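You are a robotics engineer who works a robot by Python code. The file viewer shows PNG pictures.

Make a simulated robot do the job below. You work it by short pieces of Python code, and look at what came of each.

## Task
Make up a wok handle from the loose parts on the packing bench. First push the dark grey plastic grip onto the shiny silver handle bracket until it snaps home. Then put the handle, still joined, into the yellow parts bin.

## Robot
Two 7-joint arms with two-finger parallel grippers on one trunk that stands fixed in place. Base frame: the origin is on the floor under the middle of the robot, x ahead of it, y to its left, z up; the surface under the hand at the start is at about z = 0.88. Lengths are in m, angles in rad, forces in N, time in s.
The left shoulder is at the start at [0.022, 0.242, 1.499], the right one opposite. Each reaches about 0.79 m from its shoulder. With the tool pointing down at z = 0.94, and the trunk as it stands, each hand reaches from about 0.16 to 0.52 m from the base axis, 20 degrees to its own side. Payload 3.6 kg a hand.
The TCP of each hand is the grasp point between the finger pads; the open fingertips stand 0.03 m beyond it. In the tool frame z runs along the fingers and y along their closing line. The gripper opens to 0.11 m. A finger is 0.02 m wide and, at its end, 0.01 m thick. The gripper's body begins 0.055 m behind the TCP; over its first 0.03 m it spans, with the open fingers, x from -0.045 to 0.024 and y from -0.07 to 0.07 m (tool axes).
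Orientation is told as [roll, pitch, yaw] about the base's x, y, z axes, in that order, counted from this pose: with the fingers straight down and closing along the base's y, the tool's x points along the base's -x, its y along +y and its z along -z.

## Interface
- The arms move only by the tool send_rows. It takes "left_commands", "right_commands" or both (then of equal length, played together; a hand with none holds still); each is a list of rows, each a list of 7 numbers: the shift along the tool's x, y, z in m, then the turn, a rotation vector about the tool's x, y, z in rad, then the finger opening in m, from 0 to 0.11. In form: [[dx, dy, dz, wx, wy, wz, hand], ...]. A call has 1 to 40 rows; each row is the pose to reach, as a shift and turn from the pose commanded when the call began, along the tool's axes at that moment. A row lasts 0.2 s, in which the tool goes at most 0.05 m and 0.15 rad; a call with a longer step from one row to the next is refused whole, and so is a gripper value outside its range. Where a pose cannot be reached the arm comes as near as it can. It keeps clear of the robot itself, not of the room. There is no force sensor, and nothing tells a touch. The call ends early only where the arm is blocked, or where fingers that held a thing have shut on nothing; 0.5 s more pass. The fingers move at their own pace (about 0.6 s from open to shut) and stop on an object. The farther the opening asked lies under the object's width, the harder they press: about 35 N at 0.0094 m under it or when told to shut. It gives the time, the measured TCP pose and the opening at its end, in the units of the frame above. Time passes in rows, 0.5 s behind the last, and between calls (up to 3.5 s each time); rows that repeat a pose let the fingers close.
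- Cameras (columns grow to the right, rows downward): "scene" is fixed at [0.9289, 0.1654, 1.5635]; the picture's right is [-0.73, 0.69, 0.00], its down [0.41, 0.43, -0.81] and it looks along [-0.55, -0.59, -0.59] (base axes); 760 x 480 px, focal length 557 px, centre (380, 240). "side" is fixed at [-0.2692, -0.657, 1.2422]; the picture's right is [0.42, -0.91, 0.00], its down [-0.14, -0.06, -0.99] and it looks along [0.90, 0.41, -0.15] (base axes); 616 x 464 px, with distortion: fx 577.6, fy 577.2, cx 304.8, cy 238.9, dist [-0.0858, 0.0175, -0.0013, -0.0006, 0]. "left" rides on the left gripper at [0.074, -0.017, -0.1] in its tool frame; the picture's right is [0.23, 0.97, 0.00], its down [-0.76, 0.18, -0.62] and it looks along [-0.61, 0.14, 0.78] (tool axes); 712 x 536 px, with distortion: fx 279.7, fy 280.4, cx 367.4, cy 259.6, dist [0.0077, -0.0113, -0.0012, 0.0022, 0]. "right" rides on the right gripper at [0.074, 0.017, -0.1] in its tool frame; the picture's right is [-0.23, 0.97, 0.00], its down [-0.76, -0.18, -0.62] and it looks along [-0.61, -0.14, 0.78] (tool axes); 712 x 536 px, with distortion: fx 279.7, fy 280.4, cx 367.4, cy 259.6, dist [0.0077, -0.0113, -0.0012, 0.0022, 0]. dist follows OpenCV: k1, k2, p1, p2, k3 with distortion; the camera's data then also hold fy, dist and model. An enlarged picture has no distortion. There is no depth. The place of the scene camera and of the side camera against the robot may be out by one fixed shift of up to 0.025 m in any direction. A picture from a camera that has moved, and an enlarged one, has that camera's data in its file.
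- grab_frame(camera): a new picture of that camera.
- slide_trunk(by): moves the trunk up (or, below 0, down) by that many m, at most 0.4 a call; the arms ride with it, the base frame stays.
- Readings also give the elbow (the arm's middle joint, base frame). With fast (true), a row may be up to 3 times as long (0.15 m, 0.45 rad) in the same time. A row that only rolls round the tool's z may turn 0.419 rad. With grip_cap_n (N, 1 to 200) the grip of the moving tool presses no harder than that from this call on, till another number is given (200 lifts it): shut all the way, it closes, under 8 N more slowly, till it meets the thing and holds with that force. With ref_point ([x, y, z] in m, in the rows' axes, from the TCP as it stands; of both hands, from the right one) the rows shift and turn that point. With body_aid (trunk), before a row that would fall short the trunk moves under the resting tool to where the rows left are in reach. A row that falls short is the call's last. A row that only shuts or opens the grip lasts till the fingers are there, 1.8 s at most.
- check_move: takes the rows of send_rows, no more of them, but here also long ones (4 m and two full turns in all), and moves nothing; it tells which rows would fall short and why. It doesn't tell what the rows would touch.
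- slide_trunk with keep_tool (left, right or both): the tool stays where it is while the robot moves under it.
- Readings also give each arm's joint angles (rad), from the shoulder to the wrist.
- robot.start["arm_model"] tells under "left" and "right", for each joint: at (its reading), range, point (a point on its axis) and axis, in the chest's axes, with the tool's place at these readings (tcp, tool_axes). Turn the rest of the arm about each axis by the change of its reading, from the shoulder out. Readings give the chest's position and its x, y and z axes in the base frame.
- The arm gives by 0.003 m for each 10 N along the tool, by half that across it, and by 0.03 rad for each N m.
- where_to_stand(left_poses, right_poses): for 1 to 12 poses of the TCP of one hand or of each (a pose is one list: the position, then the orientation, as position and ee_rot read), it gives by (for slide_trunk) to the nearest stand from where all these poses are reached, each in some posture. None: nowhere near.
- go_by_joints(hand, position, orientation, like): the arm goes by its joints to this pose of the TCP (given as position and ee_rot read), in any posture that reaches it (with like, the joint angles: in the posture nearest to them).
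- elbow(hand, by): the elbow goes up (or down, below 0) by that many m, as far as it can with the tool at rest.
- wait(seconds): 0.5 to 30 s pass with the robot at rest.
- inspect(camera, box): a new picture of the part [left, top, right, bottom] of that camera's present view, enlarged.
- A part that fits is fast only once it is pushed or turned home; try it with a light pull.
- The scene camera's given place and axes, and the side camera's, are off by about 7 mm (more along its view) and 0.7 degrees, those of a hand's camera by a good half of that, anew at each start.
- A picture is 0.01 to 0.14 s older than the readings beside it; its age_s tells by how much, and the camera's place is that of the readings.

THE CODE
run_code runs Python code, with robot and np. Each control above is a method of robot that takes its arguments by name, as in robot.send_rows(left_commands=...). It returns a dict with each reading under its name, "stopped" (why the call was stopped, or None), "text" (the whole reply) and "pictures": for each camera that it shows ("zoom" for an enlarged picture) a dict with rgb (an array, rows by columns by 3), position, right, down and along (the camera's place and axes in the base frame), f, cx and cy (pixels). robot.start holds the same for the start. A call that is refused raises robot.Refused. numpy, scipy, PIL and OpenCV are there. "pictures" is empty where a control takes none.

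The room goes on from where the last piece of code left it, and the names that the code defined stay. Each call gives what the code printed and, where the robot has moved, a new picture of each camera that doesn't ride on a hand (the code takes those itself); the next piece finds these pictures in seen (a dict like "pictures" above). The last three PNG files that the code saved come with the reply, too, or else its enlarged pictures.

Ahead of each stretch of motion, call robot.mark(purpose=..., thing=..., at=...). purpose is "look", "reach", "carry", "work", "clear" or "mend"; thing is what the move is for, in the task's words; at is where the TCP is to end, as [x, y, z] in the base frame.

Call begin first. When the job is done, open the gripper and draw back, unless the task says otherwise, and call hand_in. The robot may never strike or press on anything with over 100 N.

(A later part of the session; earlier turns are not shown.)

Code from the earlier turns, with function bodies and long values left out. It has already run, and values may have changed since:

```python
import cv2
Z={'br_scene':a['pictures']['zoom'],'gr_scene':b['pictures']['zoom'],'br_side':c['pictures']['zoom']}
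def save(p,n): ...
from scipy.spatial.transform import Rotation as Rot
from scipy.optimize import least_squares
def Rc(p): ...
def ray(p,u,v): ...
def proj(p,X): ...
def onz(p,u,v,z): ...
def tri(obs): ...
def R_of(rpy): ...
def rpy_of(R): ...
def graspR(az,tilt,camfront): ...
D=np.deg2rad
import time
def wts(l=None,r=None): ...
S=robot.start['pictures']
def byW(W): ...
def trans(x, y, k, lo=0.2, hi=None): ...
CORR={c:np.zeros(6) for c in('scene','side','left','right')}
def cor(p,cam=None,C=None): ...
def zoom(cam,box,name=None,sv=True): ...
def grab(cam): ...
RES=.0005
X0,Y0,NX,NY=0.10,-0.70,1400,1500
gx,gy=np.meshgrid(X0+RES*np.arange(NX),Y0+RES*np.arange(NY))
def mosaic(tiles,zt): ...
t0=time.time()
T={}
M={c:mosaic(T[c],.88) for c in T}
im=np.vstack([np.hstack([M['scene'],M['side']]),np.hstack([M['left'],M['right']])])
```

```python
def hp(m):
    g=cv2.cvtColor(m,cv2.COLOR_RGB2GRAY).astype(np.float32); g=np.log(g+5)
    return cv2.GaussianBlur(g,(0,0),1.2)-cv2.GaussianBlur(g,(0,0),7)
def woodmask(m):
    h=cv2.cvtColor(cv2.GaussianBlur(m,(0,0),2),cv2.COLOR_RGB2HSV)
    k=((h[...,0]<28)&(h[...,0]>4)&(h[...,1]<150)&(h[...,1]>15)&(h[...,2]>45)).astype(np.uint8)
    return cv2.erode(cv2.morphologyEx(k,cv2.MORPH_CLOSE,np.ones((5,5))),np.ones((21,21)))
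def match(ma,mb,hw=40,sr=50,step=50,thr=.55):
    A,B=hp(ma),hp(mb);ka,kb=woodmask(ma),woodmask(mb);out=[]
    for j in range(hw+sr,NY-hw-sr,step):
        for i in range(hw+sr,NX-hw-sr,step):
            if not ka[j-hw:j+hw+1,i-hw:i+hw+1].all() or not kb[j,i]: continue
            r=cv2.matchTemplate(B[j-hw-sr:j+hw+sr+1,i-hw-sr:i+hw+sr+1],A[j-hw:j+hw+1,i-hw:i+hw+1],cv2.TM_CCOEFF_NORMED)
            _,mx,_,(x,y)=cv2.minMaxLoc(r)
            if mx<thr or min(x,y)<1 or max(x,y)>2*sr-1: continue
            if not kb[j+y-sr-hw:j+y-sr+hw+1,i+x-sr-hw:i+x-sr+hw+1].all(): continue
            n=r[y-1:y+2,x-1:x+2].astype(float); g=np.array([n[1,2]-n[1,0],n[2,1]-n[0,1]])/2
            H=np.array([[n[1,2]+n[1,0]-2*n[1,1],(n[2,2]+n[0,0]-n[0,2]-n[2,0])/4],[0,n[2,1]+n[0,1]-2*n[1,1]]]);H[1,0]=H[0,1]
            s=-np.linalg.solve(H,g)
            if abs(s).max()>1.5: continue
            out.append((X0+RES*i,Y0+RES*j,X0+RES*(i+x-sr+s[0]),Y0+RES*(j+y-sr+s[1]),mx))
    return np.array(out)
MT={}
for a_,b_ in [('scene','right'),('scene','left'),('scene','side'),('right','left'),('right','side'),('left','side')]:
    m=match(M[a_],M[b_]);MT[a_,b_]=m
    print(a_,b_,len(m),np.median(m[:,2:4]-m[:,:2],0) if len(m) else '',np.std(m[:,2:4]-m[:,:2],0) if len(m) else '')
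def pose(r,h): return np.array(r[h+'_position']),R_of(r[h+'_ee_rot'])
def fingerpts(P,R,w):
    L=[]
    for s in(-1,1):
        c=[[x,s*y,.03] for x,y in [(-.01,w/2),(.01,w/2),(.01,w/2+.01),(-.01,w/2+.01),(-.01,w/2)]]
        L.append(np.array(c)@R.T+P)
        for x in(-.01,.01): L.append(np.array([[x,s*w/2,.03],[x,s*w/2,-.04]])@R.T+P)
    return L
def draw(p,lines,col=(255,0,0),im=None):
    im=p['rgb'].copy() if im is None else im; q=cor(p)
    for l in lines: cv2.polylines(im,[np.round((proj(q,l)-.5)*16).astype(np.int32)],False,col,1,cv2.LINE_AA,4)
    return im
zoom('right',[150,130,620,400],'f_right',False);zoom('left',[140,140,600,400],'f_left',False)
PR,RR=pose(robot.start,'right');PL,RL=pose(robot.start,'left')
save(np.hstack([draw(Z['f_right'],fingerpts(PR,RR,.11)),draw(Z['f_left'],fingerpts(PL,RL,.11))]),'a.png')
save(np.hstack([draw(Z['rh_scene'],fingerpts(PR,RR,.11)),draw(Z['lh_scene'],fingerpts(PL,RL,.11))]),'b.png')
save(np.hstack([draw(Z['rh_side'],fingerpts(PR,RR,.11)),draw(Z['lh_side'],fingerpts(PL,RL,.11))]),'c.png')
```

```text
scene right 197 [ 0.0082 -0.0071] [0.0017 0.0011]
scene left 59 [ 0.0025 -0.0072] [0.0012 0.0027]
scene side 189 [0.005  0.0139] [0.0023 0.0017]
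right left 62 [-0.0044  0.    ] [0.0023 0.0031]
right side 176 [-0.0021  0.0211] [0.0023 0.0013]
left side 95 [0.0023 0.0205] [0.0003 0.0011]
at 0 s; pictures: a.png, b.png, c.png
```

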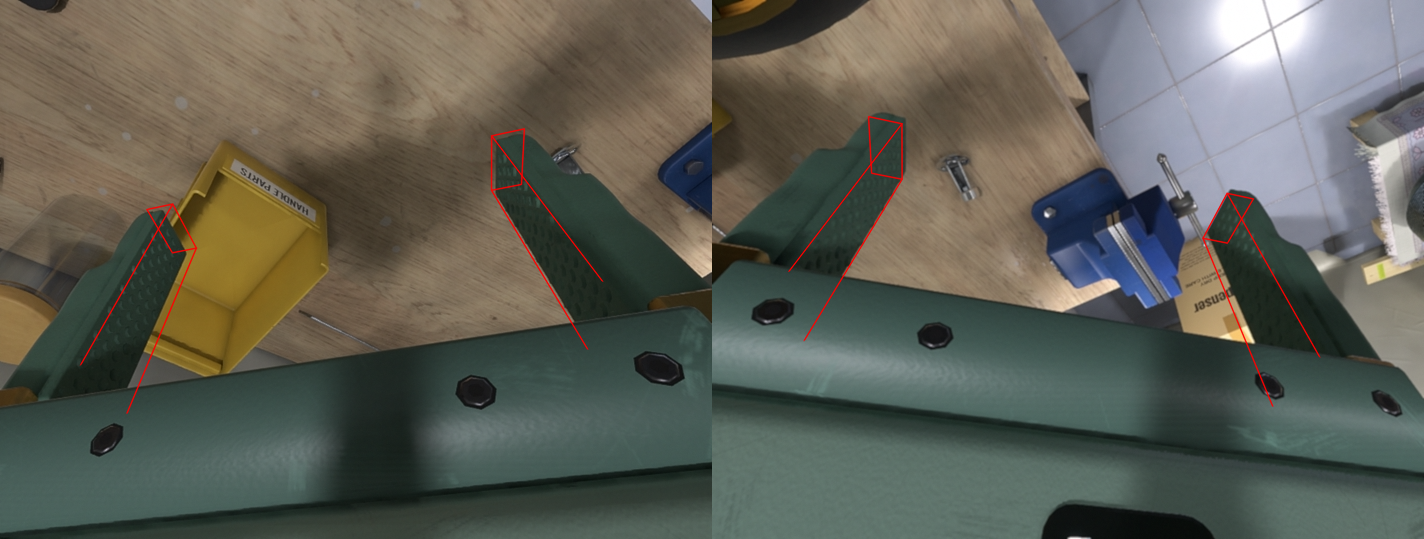

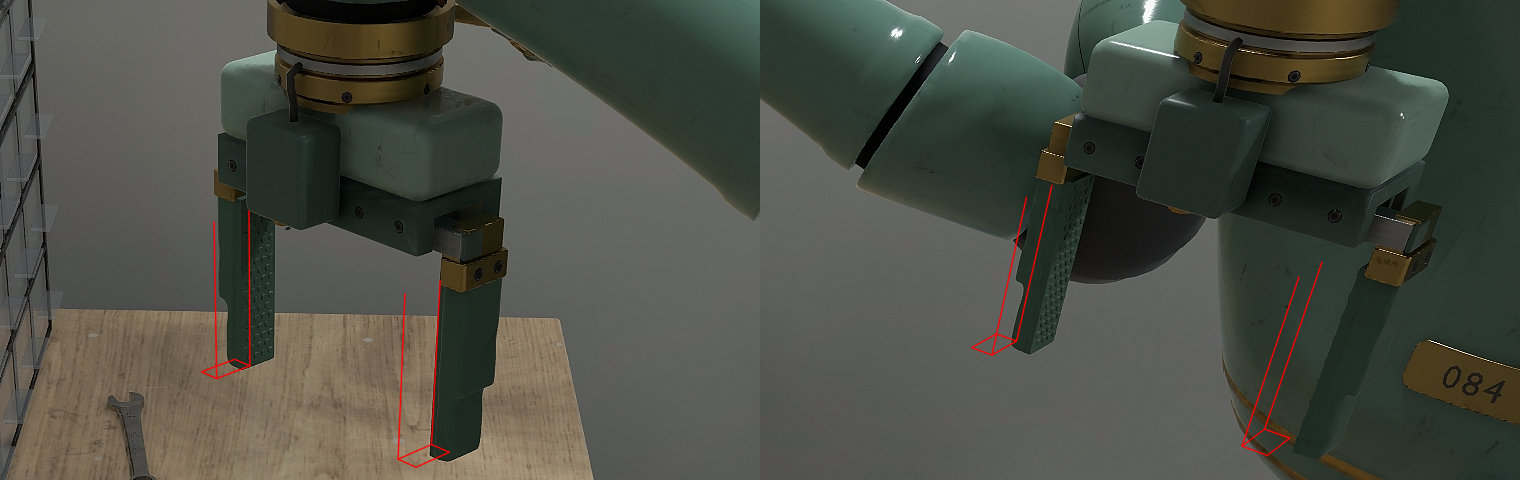

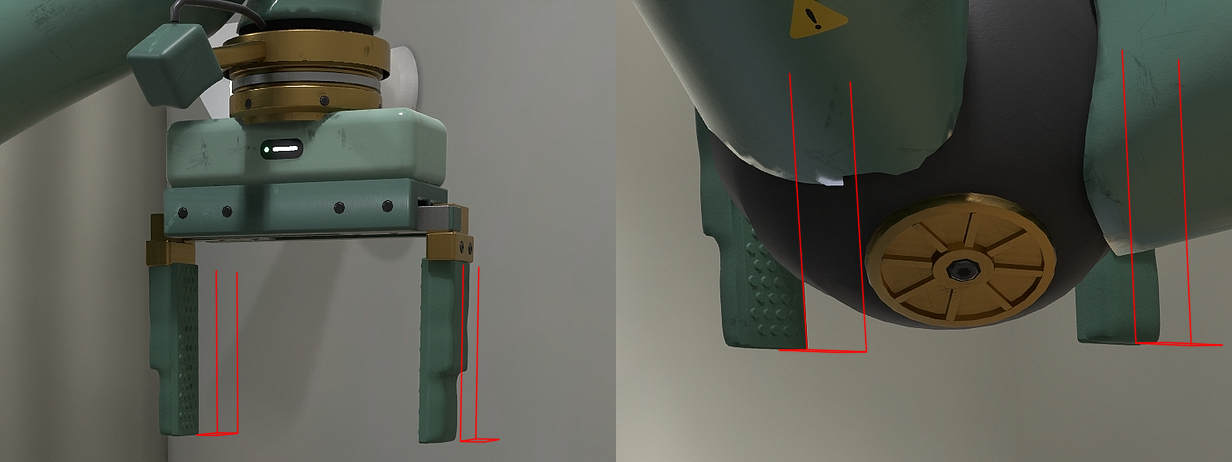

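```python
def pin(p):
    return {k:p[k] for k in('position','right','down','along','cam')}|dict(f=1000.,cx=0.,cy=0.)
PAIRS=[]
def addpairs(pa,pb,m,zt):
    pa,pb=pin(pa),pin(pb)
    ua=proj(cor(pa),np.c_[m[:,:2],np.full(len(m),zt)]);ub=proj(cor(pb),np.c_[m[:,2:4],np.full(len(m),zt)])
    PAIRS.append((pa,pb,ua,ub))
for (a_,b_),m in MT.items(): addpairs(S[a_],S[b_],m,.88)
def onzv(q,uv,z):
    d=np.c_[(uv[:,0]-q['cx'])/q['f'],(uv[:,1]-q['cy'])/q['f'],np.ones(len(uv))]@Rc(q).T
    return q['position']+d*((z-q['position'][2])/d[:,2])[:,None]
# screws: picture, pose, side, index(-2,-1,1,2), uv
SCR=[(Z['rh_side'],(PR,RR),1,{2:(183,213),1:(227,211),-1:(340,208),-2:(388,206)}),
(Z['rh_scene'],(PR,RR),-1,{-2:(232,166),1:(359,212),2:(399,227)}),
(Z['lh_scene'],(PL,RL),-1,{-2:(329,148),1:(515,199),2:(574,215)}),
(Z['f_right'],(PR,RR),1,{-1:(106,439),1:(476,391),2:(659,368)}),
(S['right'],(PR,RR),1,{-2:(136,388)}),
(Z['f_left'],(PL,RL),1,{-2:(60,311),-1:(223,335),1:(557,385),2:(674,403)})]
TIP=[(Z['rh_side'],(PR,RR),[0,.06,.03],(179.5,435)),(Z['rh_side'],(PR,RR),[0,-.06,.03],(437.5,441.5)),
(Z['lh_side'],(PL,RL),[0,.06,.03],(149,348)),(Z['lh_side'],(PL,RL),[0,-.06,.03],(502.5,343)),
(Z['rh_scene'],(PR,RR),[0,-.06,.03],(250.5,360.5)),(Z['rh_scene'],(PR,RR),[0,.06,.03],(455,451)),
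(Z['lh_scene'],(PL,RL),[0,-.06,.03],(272.5,343)),(Z['lh_scene'],(PL,RL),[0,.06,.03],(556,446))]
cams=['scene','side','left','right']
def perr(q,X,uv):
    dep=(X-q['position'])@q['along']; return (proj(q,X)[0]-np.array(uv))*dep/q['f']
def resid(x,rep=False):
    C={c:x[6*i:6*i+6] for i,c in enumerate(cams)}; zt,xs,y1,y2,zs=x[24:29]; r=[];rp={}
    for n,(pa,pb,ua,ub) in enumerate(PAIRS):
        e=(onzv(cor(pa,C=C),ua,zt)-onzv(cor(pb,C=C),ub,zt))[:,:2]; r+=list(e.ravel()/.001); rp[n,pa['cam'],pb['cam']]=np.median(np.abs(e),0)*1e3
    for n,(p,(P,R),s,d) in enumerate(SCR):
        q=cor(p,C=C)
        e=np.array([perr(q,P+R@np.array([s*xs,np.sign(i)*(y1 if abs(i)==1 else y2),zs]),uv) for i,uv in d.items()]); r+=list(e.ravel()/.0004); rp['scr',n]=e.ravel()*1e3
    for n,(p,(P,R),X,uv) in enumerate(TIP):
        e=perr(cor(p,C=C),P+R@np.array(X),uv); r+=list(e/.0007); rp['tip',n]=e*1e3
    for c in cams:
        r+=list(C[c]/(np.array([.02]*3+[.012]*3) if c in('scene','side') else np.array([.003]*3+[.006]*3)))
    return rp if rep else np.array(r)
xx=np.r_[np.zeros(24),.88,.02,.025,.045,-.065]
sol=least_squares(resid,xx,loss='soft_l1',x_scale=.01);xx=sol.x
print(xx[:24].reshape(4,6),xx[24:])
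for k,v in resid(xx,True).items(): print(k,np.round(v,2))
print(np.sqrt(np.diag(np.linalg.inv(sol.jac.T@sol.jac))))
for i,c in enumerate(cams): CORR[c]=xx[6*i:6*i+6]
```

```text
[[-0.0121 -0.0067  0.0147 -0.008   0.0026 -0.0052]
 [ 0.011   0.0008 -0.0087 -0.0001  0.0086 -0.0024]
 [-0.001   0.0023 -0.0012 -0.0001 -0.0021  0.001 ]
 [ 0.0014 -0.0018  0.0055  0.0049 -0.0019  0.0015]] [ 0.8806  0.023   0.0251  0.0457 -0.0635]
(0, 'scene', 'right') [0.05 0.05]
(1, 'scene', 'left') [0.08 0.08]
(2, 'scene', 'side') [0.07 0.06]
(3, 'right', 'left') [0.07 0.09]
(4, 'right', 'side') [0.05 0.06]
(5, 'left', 'side') [0.05 0.05]
('scr', 0) [-0.07  0.01  0.03  0.22 -0.14 -0.12 -0.06  0.03]
('scr', 1) [-0.01 -0.32  0.04 -0.22 -0.09 -0.43]
('scr', 2) [0.07 0.13 0.05 0.21 0.24 0.34]
('scr', 3) [-0.05  0.1  -0.1  -0.04 -0.07 -0.19]
('scr', 4) [0.09 0.13]
('scr', 5) [ 0.04  0.06 -0.15  0.03 -0.03 -0.06  0.07 -0.16]
('tip', 0) [ 0.02 -0.56]
('tip', 1) [-0.29 -0.28]
('tip', 2) [0.06 0.14]
('tip', 3) [-0.06  0.07]
('tip', 4) [-0.26 -0.27]
('tip', 5) [-0.47 -0.2 ]
('tip', 6) [-0.22  0.52]
('tip', 7) [-0.7   0.47]
[0.0015 0.0005 0.0009 0.0005 0.0016 0.0009 0.0013 0.0004 0.0011 0.0003 0.0017 0.0003 0.0003 0.0004 0.0004 0.0011 0.001  0.0013 0.0002 0.0004 0.0004
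 0.0007 0.0013 0.0013 0.0005 0.0003 0.0002 0.0002 0.0003]
at 0 s; pictures: none, as the robot has not moved
```

```python
def T3(*obs): return tri([(cor(Z[k] if isinstance(k,str) else k),u,v) for k,u,v in obs])
print('mid hole',T3(('br_scene',378,131),('br_left',291,187),('br_side',298,281)))
print('hole A',T3(('br_scene',308,164),('br_left',259,229),('br_side',368,290)))
print('hole B',T3(('br_scene',434,186),('br_left',371,186),('br_side',227,298)))
print('cup mouth',T3(('br_scene',333,343),('br_left',419,401)))
print('cup mouth top',T3(('br_scene',338,295),('br_left',413,407)))
print('wall top A plate',T3(('br_scene',334,163),('br_left',280,220)))
print('wall top B plate',T3(('br_scene',407,175),('br_left',345,194),('br_right',364,252)))
print('spigot',T3(('gr_scene',540,328),('gr_right',606,137)))
print('tail',T3(('gr_side',541,403),('gr_right',97,351)))
print('vise jaw',T3(('vise_side',260,136),('vise_left',337,260)),T3(('vise_side',240,77),('vise_left',489,494)),T3(('vise_side',103,322),('vise_left',470,58)))
def up(p,box,s=3,im=None):
    im=p['rgb'] if im is None else im
    return cv2.resize(im[box[1]:box[3],box[0]:box[2]],None,fx=s,fy=s,interpolation=cv2.INTER_CUBIC)
save(up(Z['br_scene'],[250,80,490,420]),'a.png');save(up(Z['br_left'],[200,130,490,430]),'b.png');save(up(Z['br_side'],[170,110,430,350]),'c.png')
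```

```text
mid hole (array([ 0.5531, -0.1731,  0.8935]), [0.0002, 0.0004, 0.0003])
hole A (array([ 0.5687, -0.1808,  0.8876]), [0.0003, 0.0006, 0.0005])
hole B (array([ 0.5516, -0.1563,  0.8878]), [0.0004, 0.0005, 0.0005])
cup mouth (array([ 0.6022, -0.1394,  0.8968]), [0.0005, 0.0005])
cup mouth top (array([ 0.5979, -0.1408,  0.9074]), [0.0019, 0.0019])
wall top A plate (array([ 0.5647, -0.1759,  0.8897]), [0.0, 0.0])
wall top B plate (array([ 0.5546, -0.1616,  0.8899]), [0.0002, 0.0002, 0.0001])
spigot (array([ 0.2862, -0.3887,  0.8942]), [0.0003, 0.0003])
tail (array([ 0.2963, -0.5156,  0.8954]), [0.0005, 0.0005])
vise jaw (array([0.5273, 0.0349, 1.0051]), [0.0003, 0.0003]) (array([0.6274, 0.1338, 1.0052]), [0.0002, 0.0002]) (array([0.4729, 0.08  , 0.9276]), [0.0001, 0.0001])
at 0 s; pictures: a.png, b.png, c.png
```

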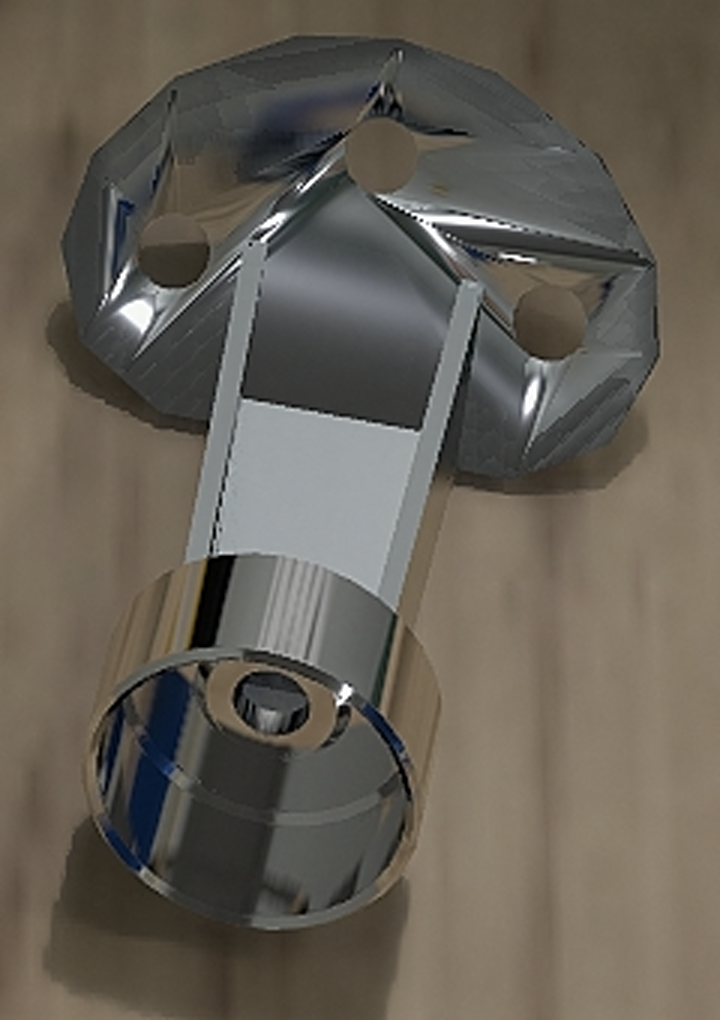

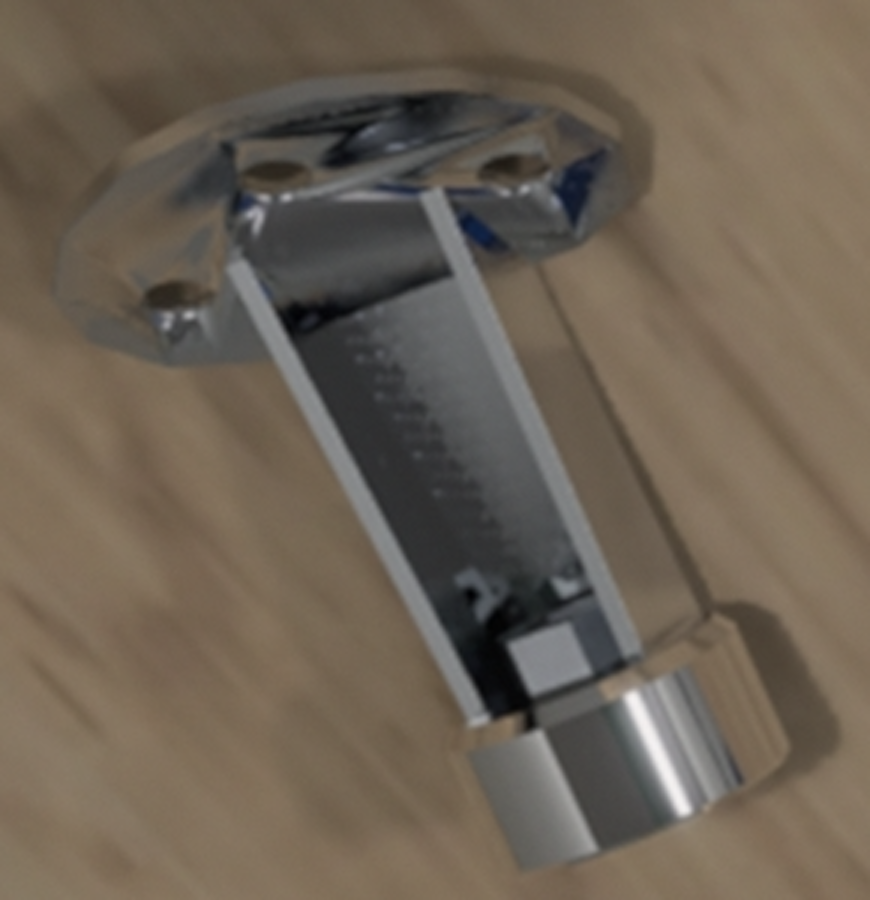

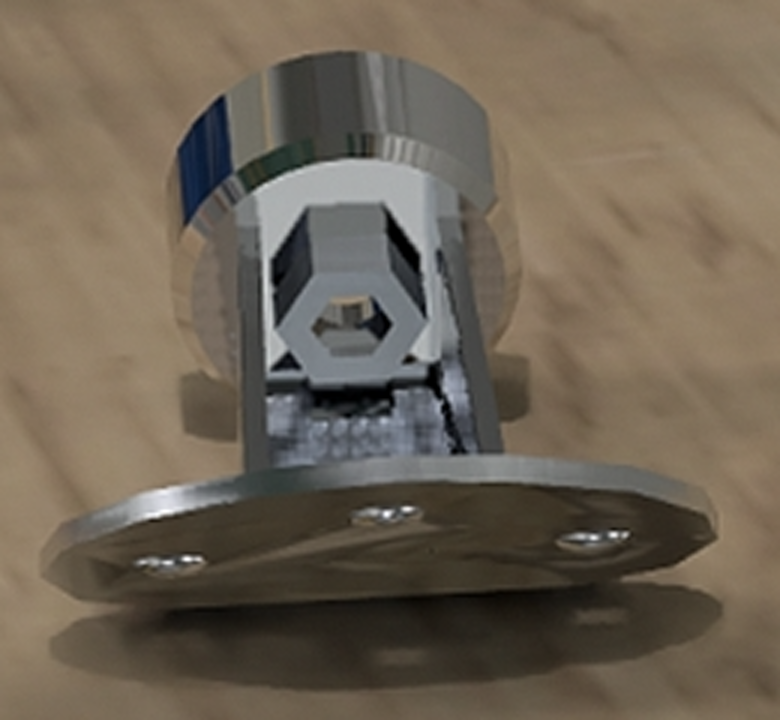

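```python
def axv(az,el): return np.array([np.cos(az)*np.cos(el),np.sin(az)*np.cos(el),np.sin(el)])
def circ(C,a,r,n=181):
    u=np.cross(a,[0,0,1.]);u/=np.linalg.norm(u);v=np.cross(a,u);t=np.linspace(0,2*np.pi,n)
    return C+r*(np.outer(np.cos(t),u)+np.outer(np.sin(t),v))
def dpoly(pl,pts):
    A=pl[:-1][None];B=pl[1:][None];Pp=np.array(pts,float)[:,None]
    t=np.clip(((Pp-A)*(B-A)).sum(-1)/((B-A)**2).sum(-1).clip(1e-12),0,1)
    return np.linalg.norm(Pp-A-t[...,None]*(B-A),axis=-1).min(1)
def U(pts,off,s=3): return np.array(pts,float)/s+np.array(off)
obs=[('br_scene',0,U([(262,647),(180,660),(110,705),(83,770),(110,845),(180,905),(280,931),(360,905),(405,860),(421,810),(400,745),(345,683)],(250,80))),
('br_scene',1,U([(260,552),(185,565),(130,605),(340,572),(400,615),(438,685)],(250,80))),
('br_left',0,U([(523,868),(600,855),(695,818),(745,787),(790,755)],(200,130))),
('br_left',1,U([(462,752),(540,728),(610,700),(690,668),(735,625)],(200,130))),
('br_side',0,U([(345,51),(270,65),(225,95),(178,150),(410,62),(485,110)],(170,110))),
('br_side',1,U([(350,132),(275,150),(230,178),(185,228),(420,143),(490,200)],(170,110)))]
def f(x):
    a=axv(x[3],x[4]);return np.concatenate([dpoly(proj(cor(Z[k]),circ(x[:3]-a*x[6]*i,a,x[5])),p) for k,i,p in obs])
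s=least_squares(f,[.6022,-.1394,.8968,D(35),D(10),.013,.011],x_scale=[.001]*3+[.02]*2+[.001]*2)
print(s.x,np.rad2deg(s.x[3:5]),np.abs(s.fun).mean())
CB=s.x[:3];aB=axv(*s.x[3:5])
yB=np.cross([0,0,1.],aB);yB/=np.linalg.norm(yB);uB=np.cross(aB,yB);FB=np.c_[aB,yB,uB]
def onplane(p,uv,P0,n):
    o,d=ray(cor(p),*uv);return o+d*((P0-o)@n)/(d@n)
for nm,X in [('hA',[0.5687,-0.1808,0.8876]),('hB',[0.5516,-0.1563,0.8878]),('hM',[0.5531,-0.1731,0.8935]),('wA',[0.5647,-0.1759,0.8897]),('wB',[0.5546,-0.1616,0.8899])]: print(nm,(X-CB)@FB*1e3)
for nm,uv in [('top plate',(440,190)),('top cup',(640,652)),('bot plate',(540,265)),('bot cup',(708,610))]:
    X=onplane(Z['br_left'],U(uv,(200,130)),CB+yB*(.0095 if 'plate' in nm else .008),yB);print(nm,X,(X-CB)@FB*1e3)
for nm,uv in [('A plate',(228,265)),('A cup',(470,722)),('B plate',(440,190)),('B cup',(640,652))]:
    X=onplane(Z['br_left'],U(uv,(200,130)),CB+uB*.007,uB);print(nm,X,(X-CB)@FB*1e3)
L=[circ(CB,aB,s.x[5]),circ(CB-aB*s.x[6],aB,s.x[5]),np.array([CB,CB-aB*.06])]
save(np.hstack([up(None,[250,80,490,420],2,draw(Z['br_scene'],L)),up(None,[200,110,490,450],2,draw(Z['br_left'],L)),up(None,[170,60,430,400],2,draw(Z['br_side'],L))]),'a.png')
```

```text
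[ 0.602  -0.1398  0.8965  0.5916  0.2825  0.0125  0.0107] [33.8949 16.1888] 0.7018062902013701
hA [-50.9458 -15.4379   5.5291]
hB [-51.4001  14.4348   5.8692]
hM [-57.6126  -0.3468  13.6081]
wA [-50.9247  -9.1399   7.7096]
wB [-51.2617   8.3624   8.0157]
top plate [ 0.5534 -0.161   0.8912] [-51.4946   9.5      9.451 ]
top cup [ 0.5855 -0.1413  0.8998] [-13.0108   8.       7.2367]
bot plate [ 0.5634 -0.1543  0.8817] [-42.5866   9.5     -3.0407]
bot cup [ 0.5902 -0.1381  0.884 ] [-11.9695   8.      -9.5765]
A plate [ 0.5649 -0.177   0.8888] [-51.5413 -10.159    7.    ]
A cup [ 0.595  -0.1539  0.8998] [-12.2029  -7.7473   7.    ]
B plate [ 0.5547 -0.1614  0.8889] [-51.3142   8.4989   7.    ]
B cup [ 0.5856 -0.1413  0.8996] [-12.9767   7.903    7.    ]
at 0 s; pictures: a.png
```

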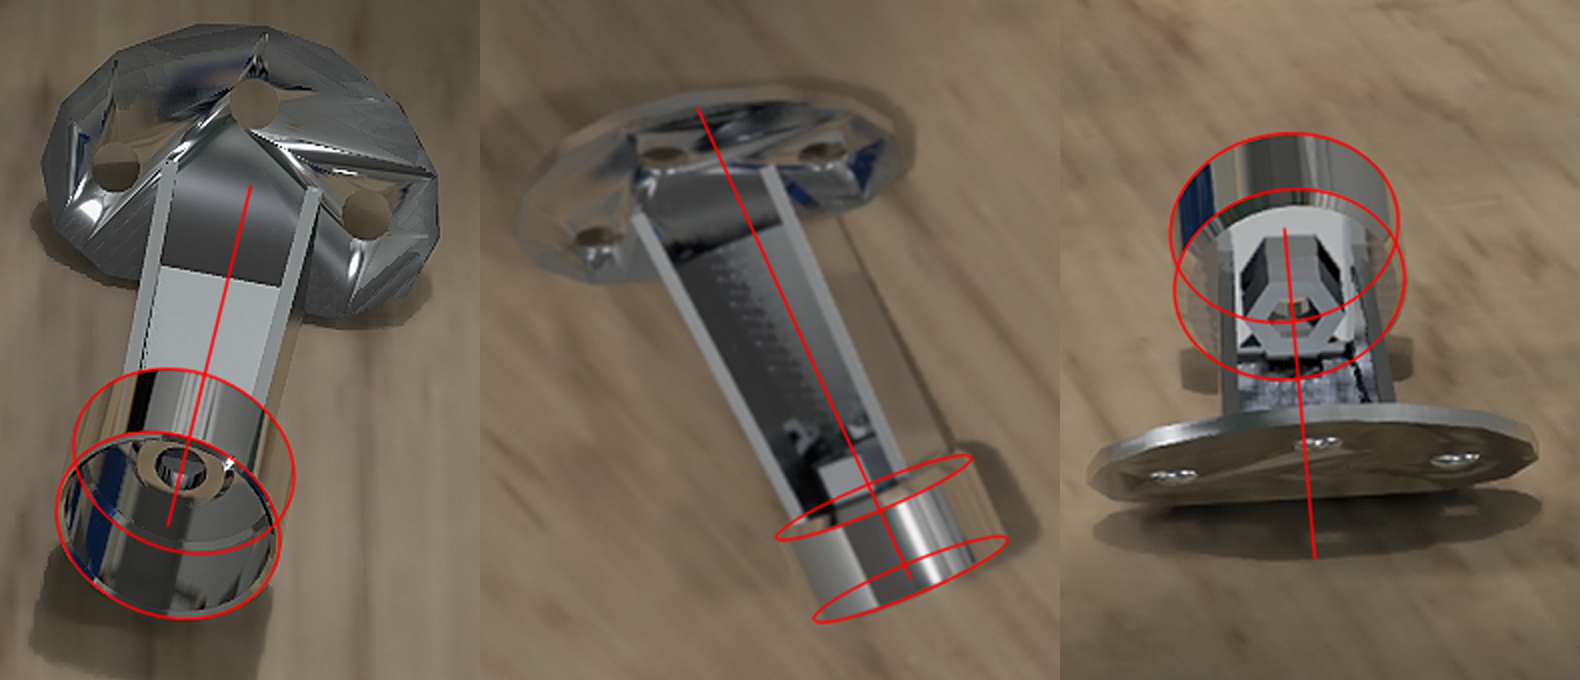

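```python
AM=robot.start['arm_model']
def rodr(a,t):
    K=np.array([[0,-a[2],a[1]],[a[2],0,-a[0]],[-a[1],a[0],0]]);return np.eye(3)+np.sin(t)*K+(1-np.cos(t))*K@K
AMn={h:dict(at=np.array(m['at']),pt=np.array(m['point']),ax=np.array(m['axis'])/np.linalg.norm(m['axis'],axis=1)[:,None],tcp=np.array(m['tcp']),R=np.array(m['tool_axes']).T,rg=np.array(m['range'])) for h,m in AM.items()}
def fk(h,q,ch):
    m=AMn[h];R=ch[1].copy();t=ch[0].copy();pts=[];axs=[]
    for i in range(7):
        pts.append(R@m['pt'][i]+t);axs.append(R@m['ax'][i]);Ri=rodr(m['ax'][i],q[i]-m['at'][i]);t=t+R@(m['pt'][i]-Ri@m['pt'][i]);R=R@Ri
    return R@m['tcp']+t,R@m['R'],np.array(pts),np.array(axs)
def chest(by):
    x=np.interp(-by,[0,.2,.3,.4,.5,.6],[.022,.045,.07,.10,.144,.197]);R=Rot.from_euler('y',(x-.02)/.35).as_matrix()
    return np.array([x,0,1.498+by])-R@np.array([.0194,0,0]),R
def ik(h,P,R,ch,q0,ez=None,mg=0.0):
    rg=AMn[h]['rg']
    def f(q):
        p,r,pts,_=fk(h,q,ch);e=[(p-P)*100,Rot.from_matrix(r@R.T).as_rotvec()*30,(q-q0)*.01]
        if ez is not None:e.append([(pts[3,2]-ez)*1.])
        return np.concatenate(e)
    s=least_squares(f,np.clip(q0,rg[:,0]+mg+1e-3,rg[:,1]-mg-1e-3),bounds=(rg[:,0]+mg,rg[:,1]-mg));p,r,pts,_=fk(h,s.x,ch)
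    return s.x,np.linalg.norm(p-P),np.linalg.norm(Rot.from_matrix(r@R.T).as_rotvec()),pts
azB=D(34.3);hB=axv(azB,0);GB=CB-aB*.025
vise=np.array([np.array([.5273,.0349,1.005])+s*np.array([.71,.70,0])+w*np.array([-.70,.71,0]) for s in np.linspace(0,.14,8) for w in(-.03,0,.022)])
def segd(A,B,X):
    t=np.clip((X-A)@(B-A)/((B-A)@(B-A)),0,1);return np.linalg.norm(X-A-np.outer(t,B-A),axis=1).min()
for by in(-.4,-.45,-.5,-.55):
  for t,roll in[(0,0),(10,0),(20,0),(10,5),(20,5),(15,10),(25,10)]:
    R=Rot.from_rotvec(-hB*D(roll)).as_matrix()@graspR(azB,D(t),False);P=GB-.025*R[:,2]
    q,e,er,pts=ik('left',P,R,chest(by),AMn['left']['at'],ez=1.12)
    print(by,t,roll,q.round(2),round(e,4),round(er,3),pts[3].round(3),pts[5].round(3),'vise',round(segd(pts[3],pts[5],vise),3))
```

```text
-0.4 0 0 [ 1.81 -0.4  -1.57  0.57 -2.15  1.85 -2.16] 0.0227 0.048 [0.376 0.093 1.102] [ 0.562 -0.129  1.104] vise 0.124
-0.4 10 0 [ 1.81 -0.4  -1.57  0.69 -2.34  1.88 -2.05] 0.0216 0.046 [0.376 0.093 1.1  ] [ 0.535 -0.149  1.101] vise 0.131
-0.4 20 0 [ 1.78 -0.4  -1.57  0.8  -2.56  1.94 -1.98] 0.0235 0.05 [0.376 0.093 1.094] [ 0.506 -0.165  1.092] vise 0.135
-0.4 10 5 [ 1.8  -0.4  -1.57  0.69 -2.31  1.8  -2.  ] 0.0084 0.018 [0.376 0.093 1.099] [ 0.534 -0.149  1.1  ] vise 0.131
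-0.4 20 5 [ 1.78 -0.4  -1.57  0.81 -2.55  1.87 -1.91] 0.0111 0.023 [0.376 0.093 1.093] [ 0.505 -0.166  1.091] vise 0.135
-0.4 15 10 [ 1.9  -0.38 -1.78  0.81 -2.11  1.61 -1.78] 0.0 0.0 [0.378 0.098 1.12 ] [ 0.516 -0.155  1.094] vise 0.141
-0.4 25 10 [ 1.76 -0.4  -1.57  0.88 -2.67  1.86 -1.8 ] 0.0018 0.004 [0.376 0.093 1.087] [ 0.487 -0.174  1.081] vise 0.136
-0.45 0 0 [ 1.98 -0.4  -1.57  0.62 -2.11  1.96 -2.16] 0.0144 0.03 [0.396 0.093 1.082] [ 0.57  -0.137  1.103] vise 0.108
-0.45 10 0 [ 1.99 -0.4  -1.57  0.74 -2.29  1.98 -2.06] 0.0145 0.031 [0.396 0.093 1.082] [ 0.541 -0.157  1.1  ] vise 0.115
-0.45 20 0 [ 1.97 -0.4  -1.57  0.86 -2.49  2.05 -2.  ] 0.0175 0.037 [0.396 0.093 1.078] [ 0.511 -0.172  1.091] vise 0.118
-0.45 10 5 [ 1.99 -0.4  -1.57  0.74 -2.25  1.9  -2.  ] 0.0014 0.003 [0.396 0.093 1.083] [ 0.54  -0.157  1.1  ] vise 0.115
-0.45 20 5 [ 1.97 -0.4  -1.57  0.87 -2.47  1.97 -1.92] 0.0052 0.011 [0.396 0.093 1.078] [ 0.509 -0.173  1.091] vise 0.118
-0.45 15 10 [ 2.14 -0.35 -1.84  0.95 -1.92  1.61 -1.71] 0.0 0.0 [0.396 0.108 1.12 ] [ 0.516 -0.155  1.094] vise 0.133
-0.45 25 10 [ 2.13 -0.4  -1.83  0.98 -2.15  1.71 -1.64] 0.0 0.0 [0.39  0.094 1.115] [ 0.488 -0.176  1.081] vise 0.141
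-0.5 0 0 [ 2.16 -0.4  -1.57  0.65 -2.05  2.05 -2.17] 0.009 0.019 [0.412 0.093 1.064] [ 0.575 -0.143  1.103] vise 0.091
-0.5 10 0 [ 2.17 -0.4  -1.57  0.78 -2.21  2.07 -2.07] 0.0102 0.021 [0.411 0.093 1.066] [ 0.544 -0.162  1.1  ] vise 0.099
-0.5 20 0 [ 2.17 -0.4  -1.57  0.9  -2.4   2.12 -2.01] 0.0141 0.029 [0.412 0.093 1.065] [ 0.514 -0.176  1.091] vise 0.103
-0.5 10 5 [ 2.34 -0.4  -1.87  0.82 -1.71  1.76 -1.91] 0.0 0.0 [0.401 0.094 1.101] [ 0.541 -0.159  1.1  ] vise 0.122
-0.5 20 5 [ 2.17 -0.4  -1.57  0.91 -2.37  2.04 -1.92] 0.0018 0.004 [0.411 0.093 1.066] [ 0.51  -0.178  1.091] vise 0.104
-0.5 15 10 [ 2.4  -0.35 -1.9   1.02 -1.71  1.6  -1.69] 0.0 0.0 [0.401 0.11  1.119] [ 0.516 -0.155  1.094] vise 0.131
-0.5 25 10 [ 2.41 -0.4  -1.9   1.06 -1.89  1.67 -1.61] 0.0 0.0 [0.393 0.095 1.119] [ 0.488 -0.176  1.081] vise 0.141
-0.55 0 0 [ 2.37 -0.4  -1.57  0.68 -1.99  2.14 -2.18] 0.0048 0.01 [0.428 0.093 1.047] [ 0.579 -0.148  1.104] vise 0.074
-0.55 10 0 [ 2.38 -0.4  -1.57  0.8  -2.13  2.15 -2.09] 0.007 0.015 [0.426 0.093 1.052] [ 0.547 -0.165  1.1  ] vise 0.083
-0.55 20 0 [ 2.39 -0.4  -1.57  0.93 -2.3   2.19 -2.02] 0.0117 0.024 [0.426 0.093 1.053] [ 0.516 -0.179  1.09 ] vise 0.089
-0.55 10 5 [ 2.62 -0.4  -1.97  0.89 -1.45  1.73 -1.91] 0.0 0.0 [0.402 0.095 1.1  ] [ 0.541 -0.159  1.1  ] vise 0.121
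-0.55 20 5 [ 2.47 -0.4  -1.68  0.95 -2.07  2.   -1.88] 0.0 0.0 [0.418 0.093 1.07 ] [ 0.511 -0.18   1.091] vise 0.102
-0.55 15 10 [ 2.68 -0.36 -1.97  1.07 -1.46  1.57 -1.71] 0.0 0.0 [0.397 0.108 1.118] [ 0.516 -0.155  1.094] vise 0.132
-0.55 25 10 [ 2.68 -0.4  -1.93  1.1  -1.69  1.66 -1.62] 0.0 0.0 [0.392 0.095 1.114] [ 0.488 -0.176  1.081] vise 0.139
at 0 s; pictures: none, as the robot has not moved
```

```python
zoom('scene',[135,195,335,330],'bin_scene');zoom('side',[380,280,590,435],'bin_side');zoom('right',[215,170,400,345],'bin_right');
r=robot.check_move(right_commands=[[0.05,-.05,.1,0,0,.5,.06]]);print({k:v for k,v in r.items() if k!='pictures'})
```

```text
{'stopped': None, 'text': 'every row is in reach', 'every row is in reach': ''}
at 0 s; pictures: scene, side, bin_scene.png, bin_side.png, bin_right.png
```

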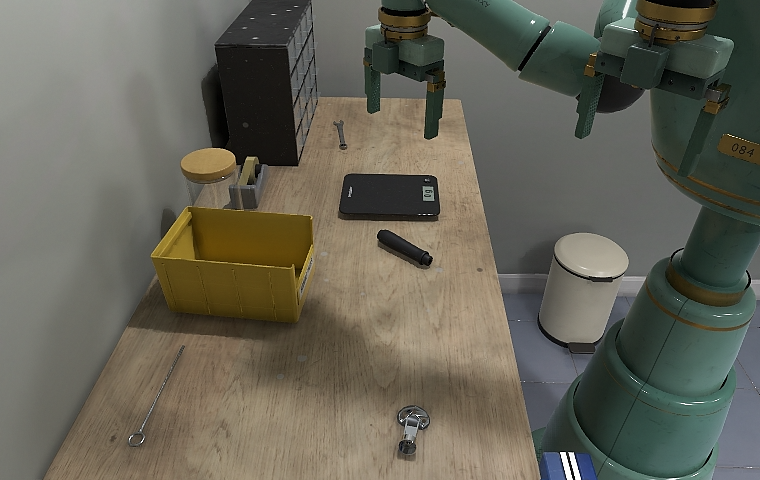

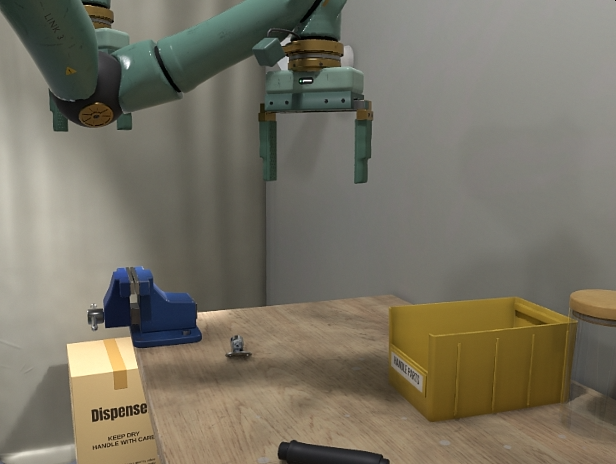

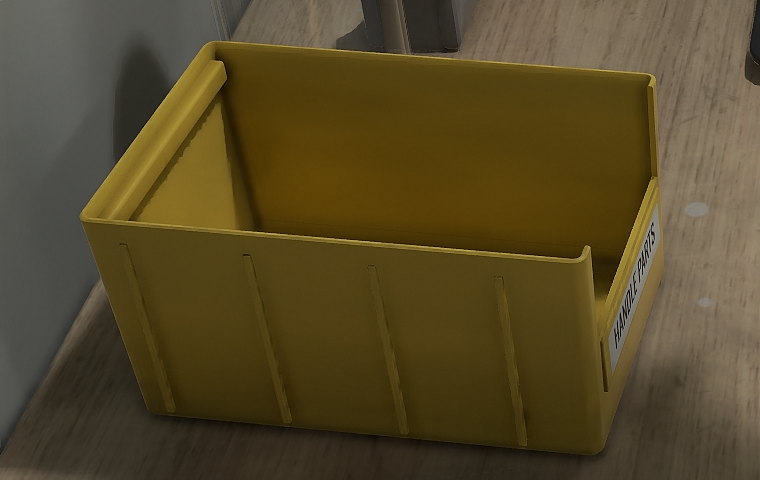

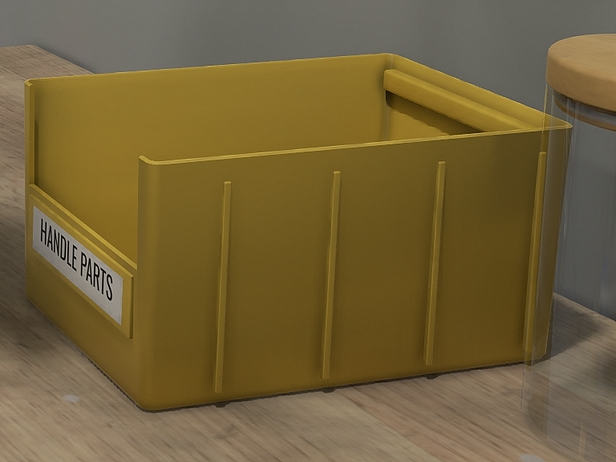

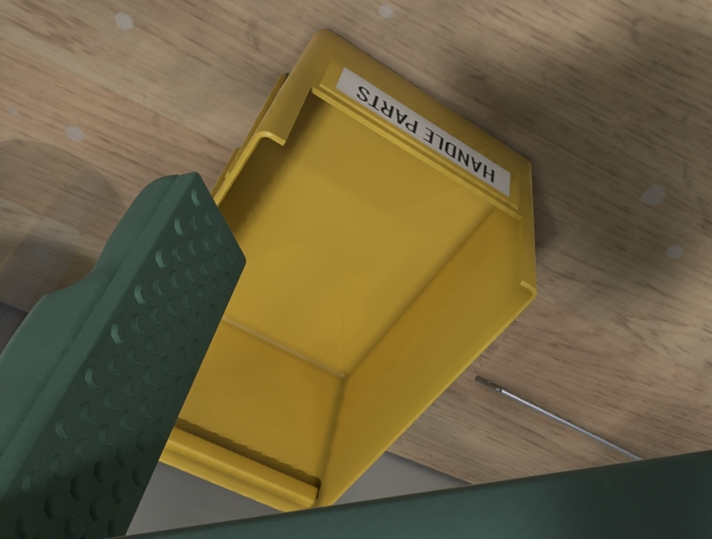

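```python
bn={'fl':T3(('bin_scene',582,262),('bin_side',26,80),('bin_right',536,292)),'fl_in':T3(('bin_scene',587,247),('bin_side',30,84),('bin_right',521,283)),
'fr':T3(('bin_scene',655,74),('bin_side',150,163),('bin_right',260,131)),'fr_in':T3(('bin_scene',650,85),('bin_side',141,157),('bin_right',283,142)),
'bl':T3(('bin_scene',81,219),('bin_side',389,53)),'br':T3(('bin_scene',210,41),('bin_side',572,126)),
'lip':T3(('bin_scene',654,178),('bin_side',137,265),('bin_right',313,91))}
for k,v in bn.items():print(k,v)
b_={k:v[0] for k,v in bn.items()}
print('width',np.linalg.norm(b_['fl']-b_['fr']),np.linalg.norm(b_['fl_in']-b_['fr_in']),'len',np.linalg.norm(b_['fl']-b_['bl']))
dB=(b_['bl']+b_['br']-b_['fl']-b_['fr'])/2;print(np.rad2deg(np.arctan2(dB[1],dB[0])))
print('floor back corner',onplane(Z['bin_right'],(344,376),b_['bl']-.003*dB/np.linalg.norm(dB),dB))
GS=np.array([0.2862,-0.3887,0.8942]);GT=np.array([0.2963,-0.5156,0.8954]);aG=(GS-GT)/np.linalg.norm(GS-GT)
print(np.linalg.norm(GS-GT),np.rad2deg(np.arctan2(aG[1],aG[0])))
def sr(p,uv,P0,a):
    o,d=ray(cor(p),*uv);n=np.cross(a,d);n/=np.linalg.norm(n);t=np.linalg.lstsq(np.c_[a,-d],o-P0,rcond=None)[0];return round(t[0]*1e3,1),round((o-P0)@n*1e3,1)
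for uv in [(588,79),(622,194),(543,97),(576,213),(524,79),(567,242),(507,98),(548,241),(430,131),(470,272),(330,167),(370,320),(230,205),(270,368),(150,235),(200,395),(92,266),(155,409),(73,296),(118,404)]: print(uv,sr(Z['gr_right'],uv,GS,aG))
for uv in [(80,277),(68,357),(130,268),(112,384),(200,288),(180,391),(430,318),(410,444),(510,335),(495,457),(538,357),(530,446)]: print('side',uv,sr(Z['gr_side'],uv,GS,aG))
```

```text
fl (array([ 0.5636, -0.4356,  1.0045]), [0.0007, 0.0007, 0.0002])
fl_in (array([ 0.5561, -0.441 ,  1.0052]), [0.0003, 0.0005, 0.0004])
fr (array([ 0.4505, -0.5281,  1.0053]), [0.0003, 0.0007, 0.0005])
fr_in (array([ 0.4582, -0.5219,  1.005 ]), [0.0007, 0.0003, 0.0003])
bl (array([ 0.7108, -0.6118,  1.0051]), [0.0001, 0.0001])
br (array([ 0.5978, -0.7059,  1.0049]), [0.0003, 0.0003])
lip (array([ 0.4615, -0.5211,  0.9504]), [0.0003, 0.0003, 0.0004])
width 0.1461001520769777 0.12699596998925353 len 0.2296216294990273
-50.24607266076903
floor back corner [ 0.7045 -0.6133  0.8835]
0.12730695189187427 94.55059163004192
(588, 79) (np.float64(-0.6), np.float64(10.0))
(622, 194) (np.float64(-0.1), np.float64(-10.4))
(543, 97) (np.float64(-10.9), np.float64(10.2))
(576, 213) (np.float64(-11.1), np.float64(-10.3))
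(524, 79) (np.float64(-13.7), np.float64(14.2))
(567, 242) (np.float64(-14.9), np.float64(-14.6))
(507, 98) (np.float64(-18.4), np.float64(12.5))
(548, 241) (np.float64(-18.9), np.float64(-13.1))
(430, 131) (np.float64(-36.4), np.float64(12.5))
(470, 272) (np.float64(-37.9), np.float64(-12.9))
(330, 167) (np.float64(-59.8), np.float64(13.7))
(370, 320) (np.float64(-63.5), np.float64(-14.0))
(230, 205) (np.float64(-84.0), np.float64(14.5))
(270, 368) (np.float64(-89.9), np.float64(-15.2))
(150, 235) (np.float64(-103.6), np.float64(15.3))
(200, 395) (np.float64(-108.2), np.float64(-14.9))
(92, 266) (np.float64(-119.0), np.float64(14.4))
(155, 409) (np.float64(-119.8), np.float64(-14.1))
(73, 296) (np.float64(-126.3), np.float64(10.9))
(118, 404) (np.float64(-127.7), np.float64(-10.5))
side (80, 277) (np.float64(-1.1), np.float64(-10.5))
side (68, 357) (np.float64(-1.6), np.float64(9.8))
side (130, 268) (np.float64(-14.7), np.float64(-14.9))
side (112, 384) (np.float64(-15.1), np.float64(14.4))
side (200, 288) (np.float64(-34.9), np.float64(-13.0))
side (180, 391) (np.float64(-33.9), np.float64(12.9))
side (430, 318) (np.float64(-97.2), np.float64(-15.5))
side (410, 444) (np.float64(-96.1), np.float64(15.0))
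side (510, 335) (np.float64(-118.1), np.float64(-14.8))
side (495, 457) (np.float64(-117.9), np.float64(14.2))
side (538, 357) (np.float64(-125.8), np.float64(-10.8))
side (530, 446) (np.float64(-126.3), np.float64(10.2))
at 0 s; pictures: none, as the robot has not moved
```

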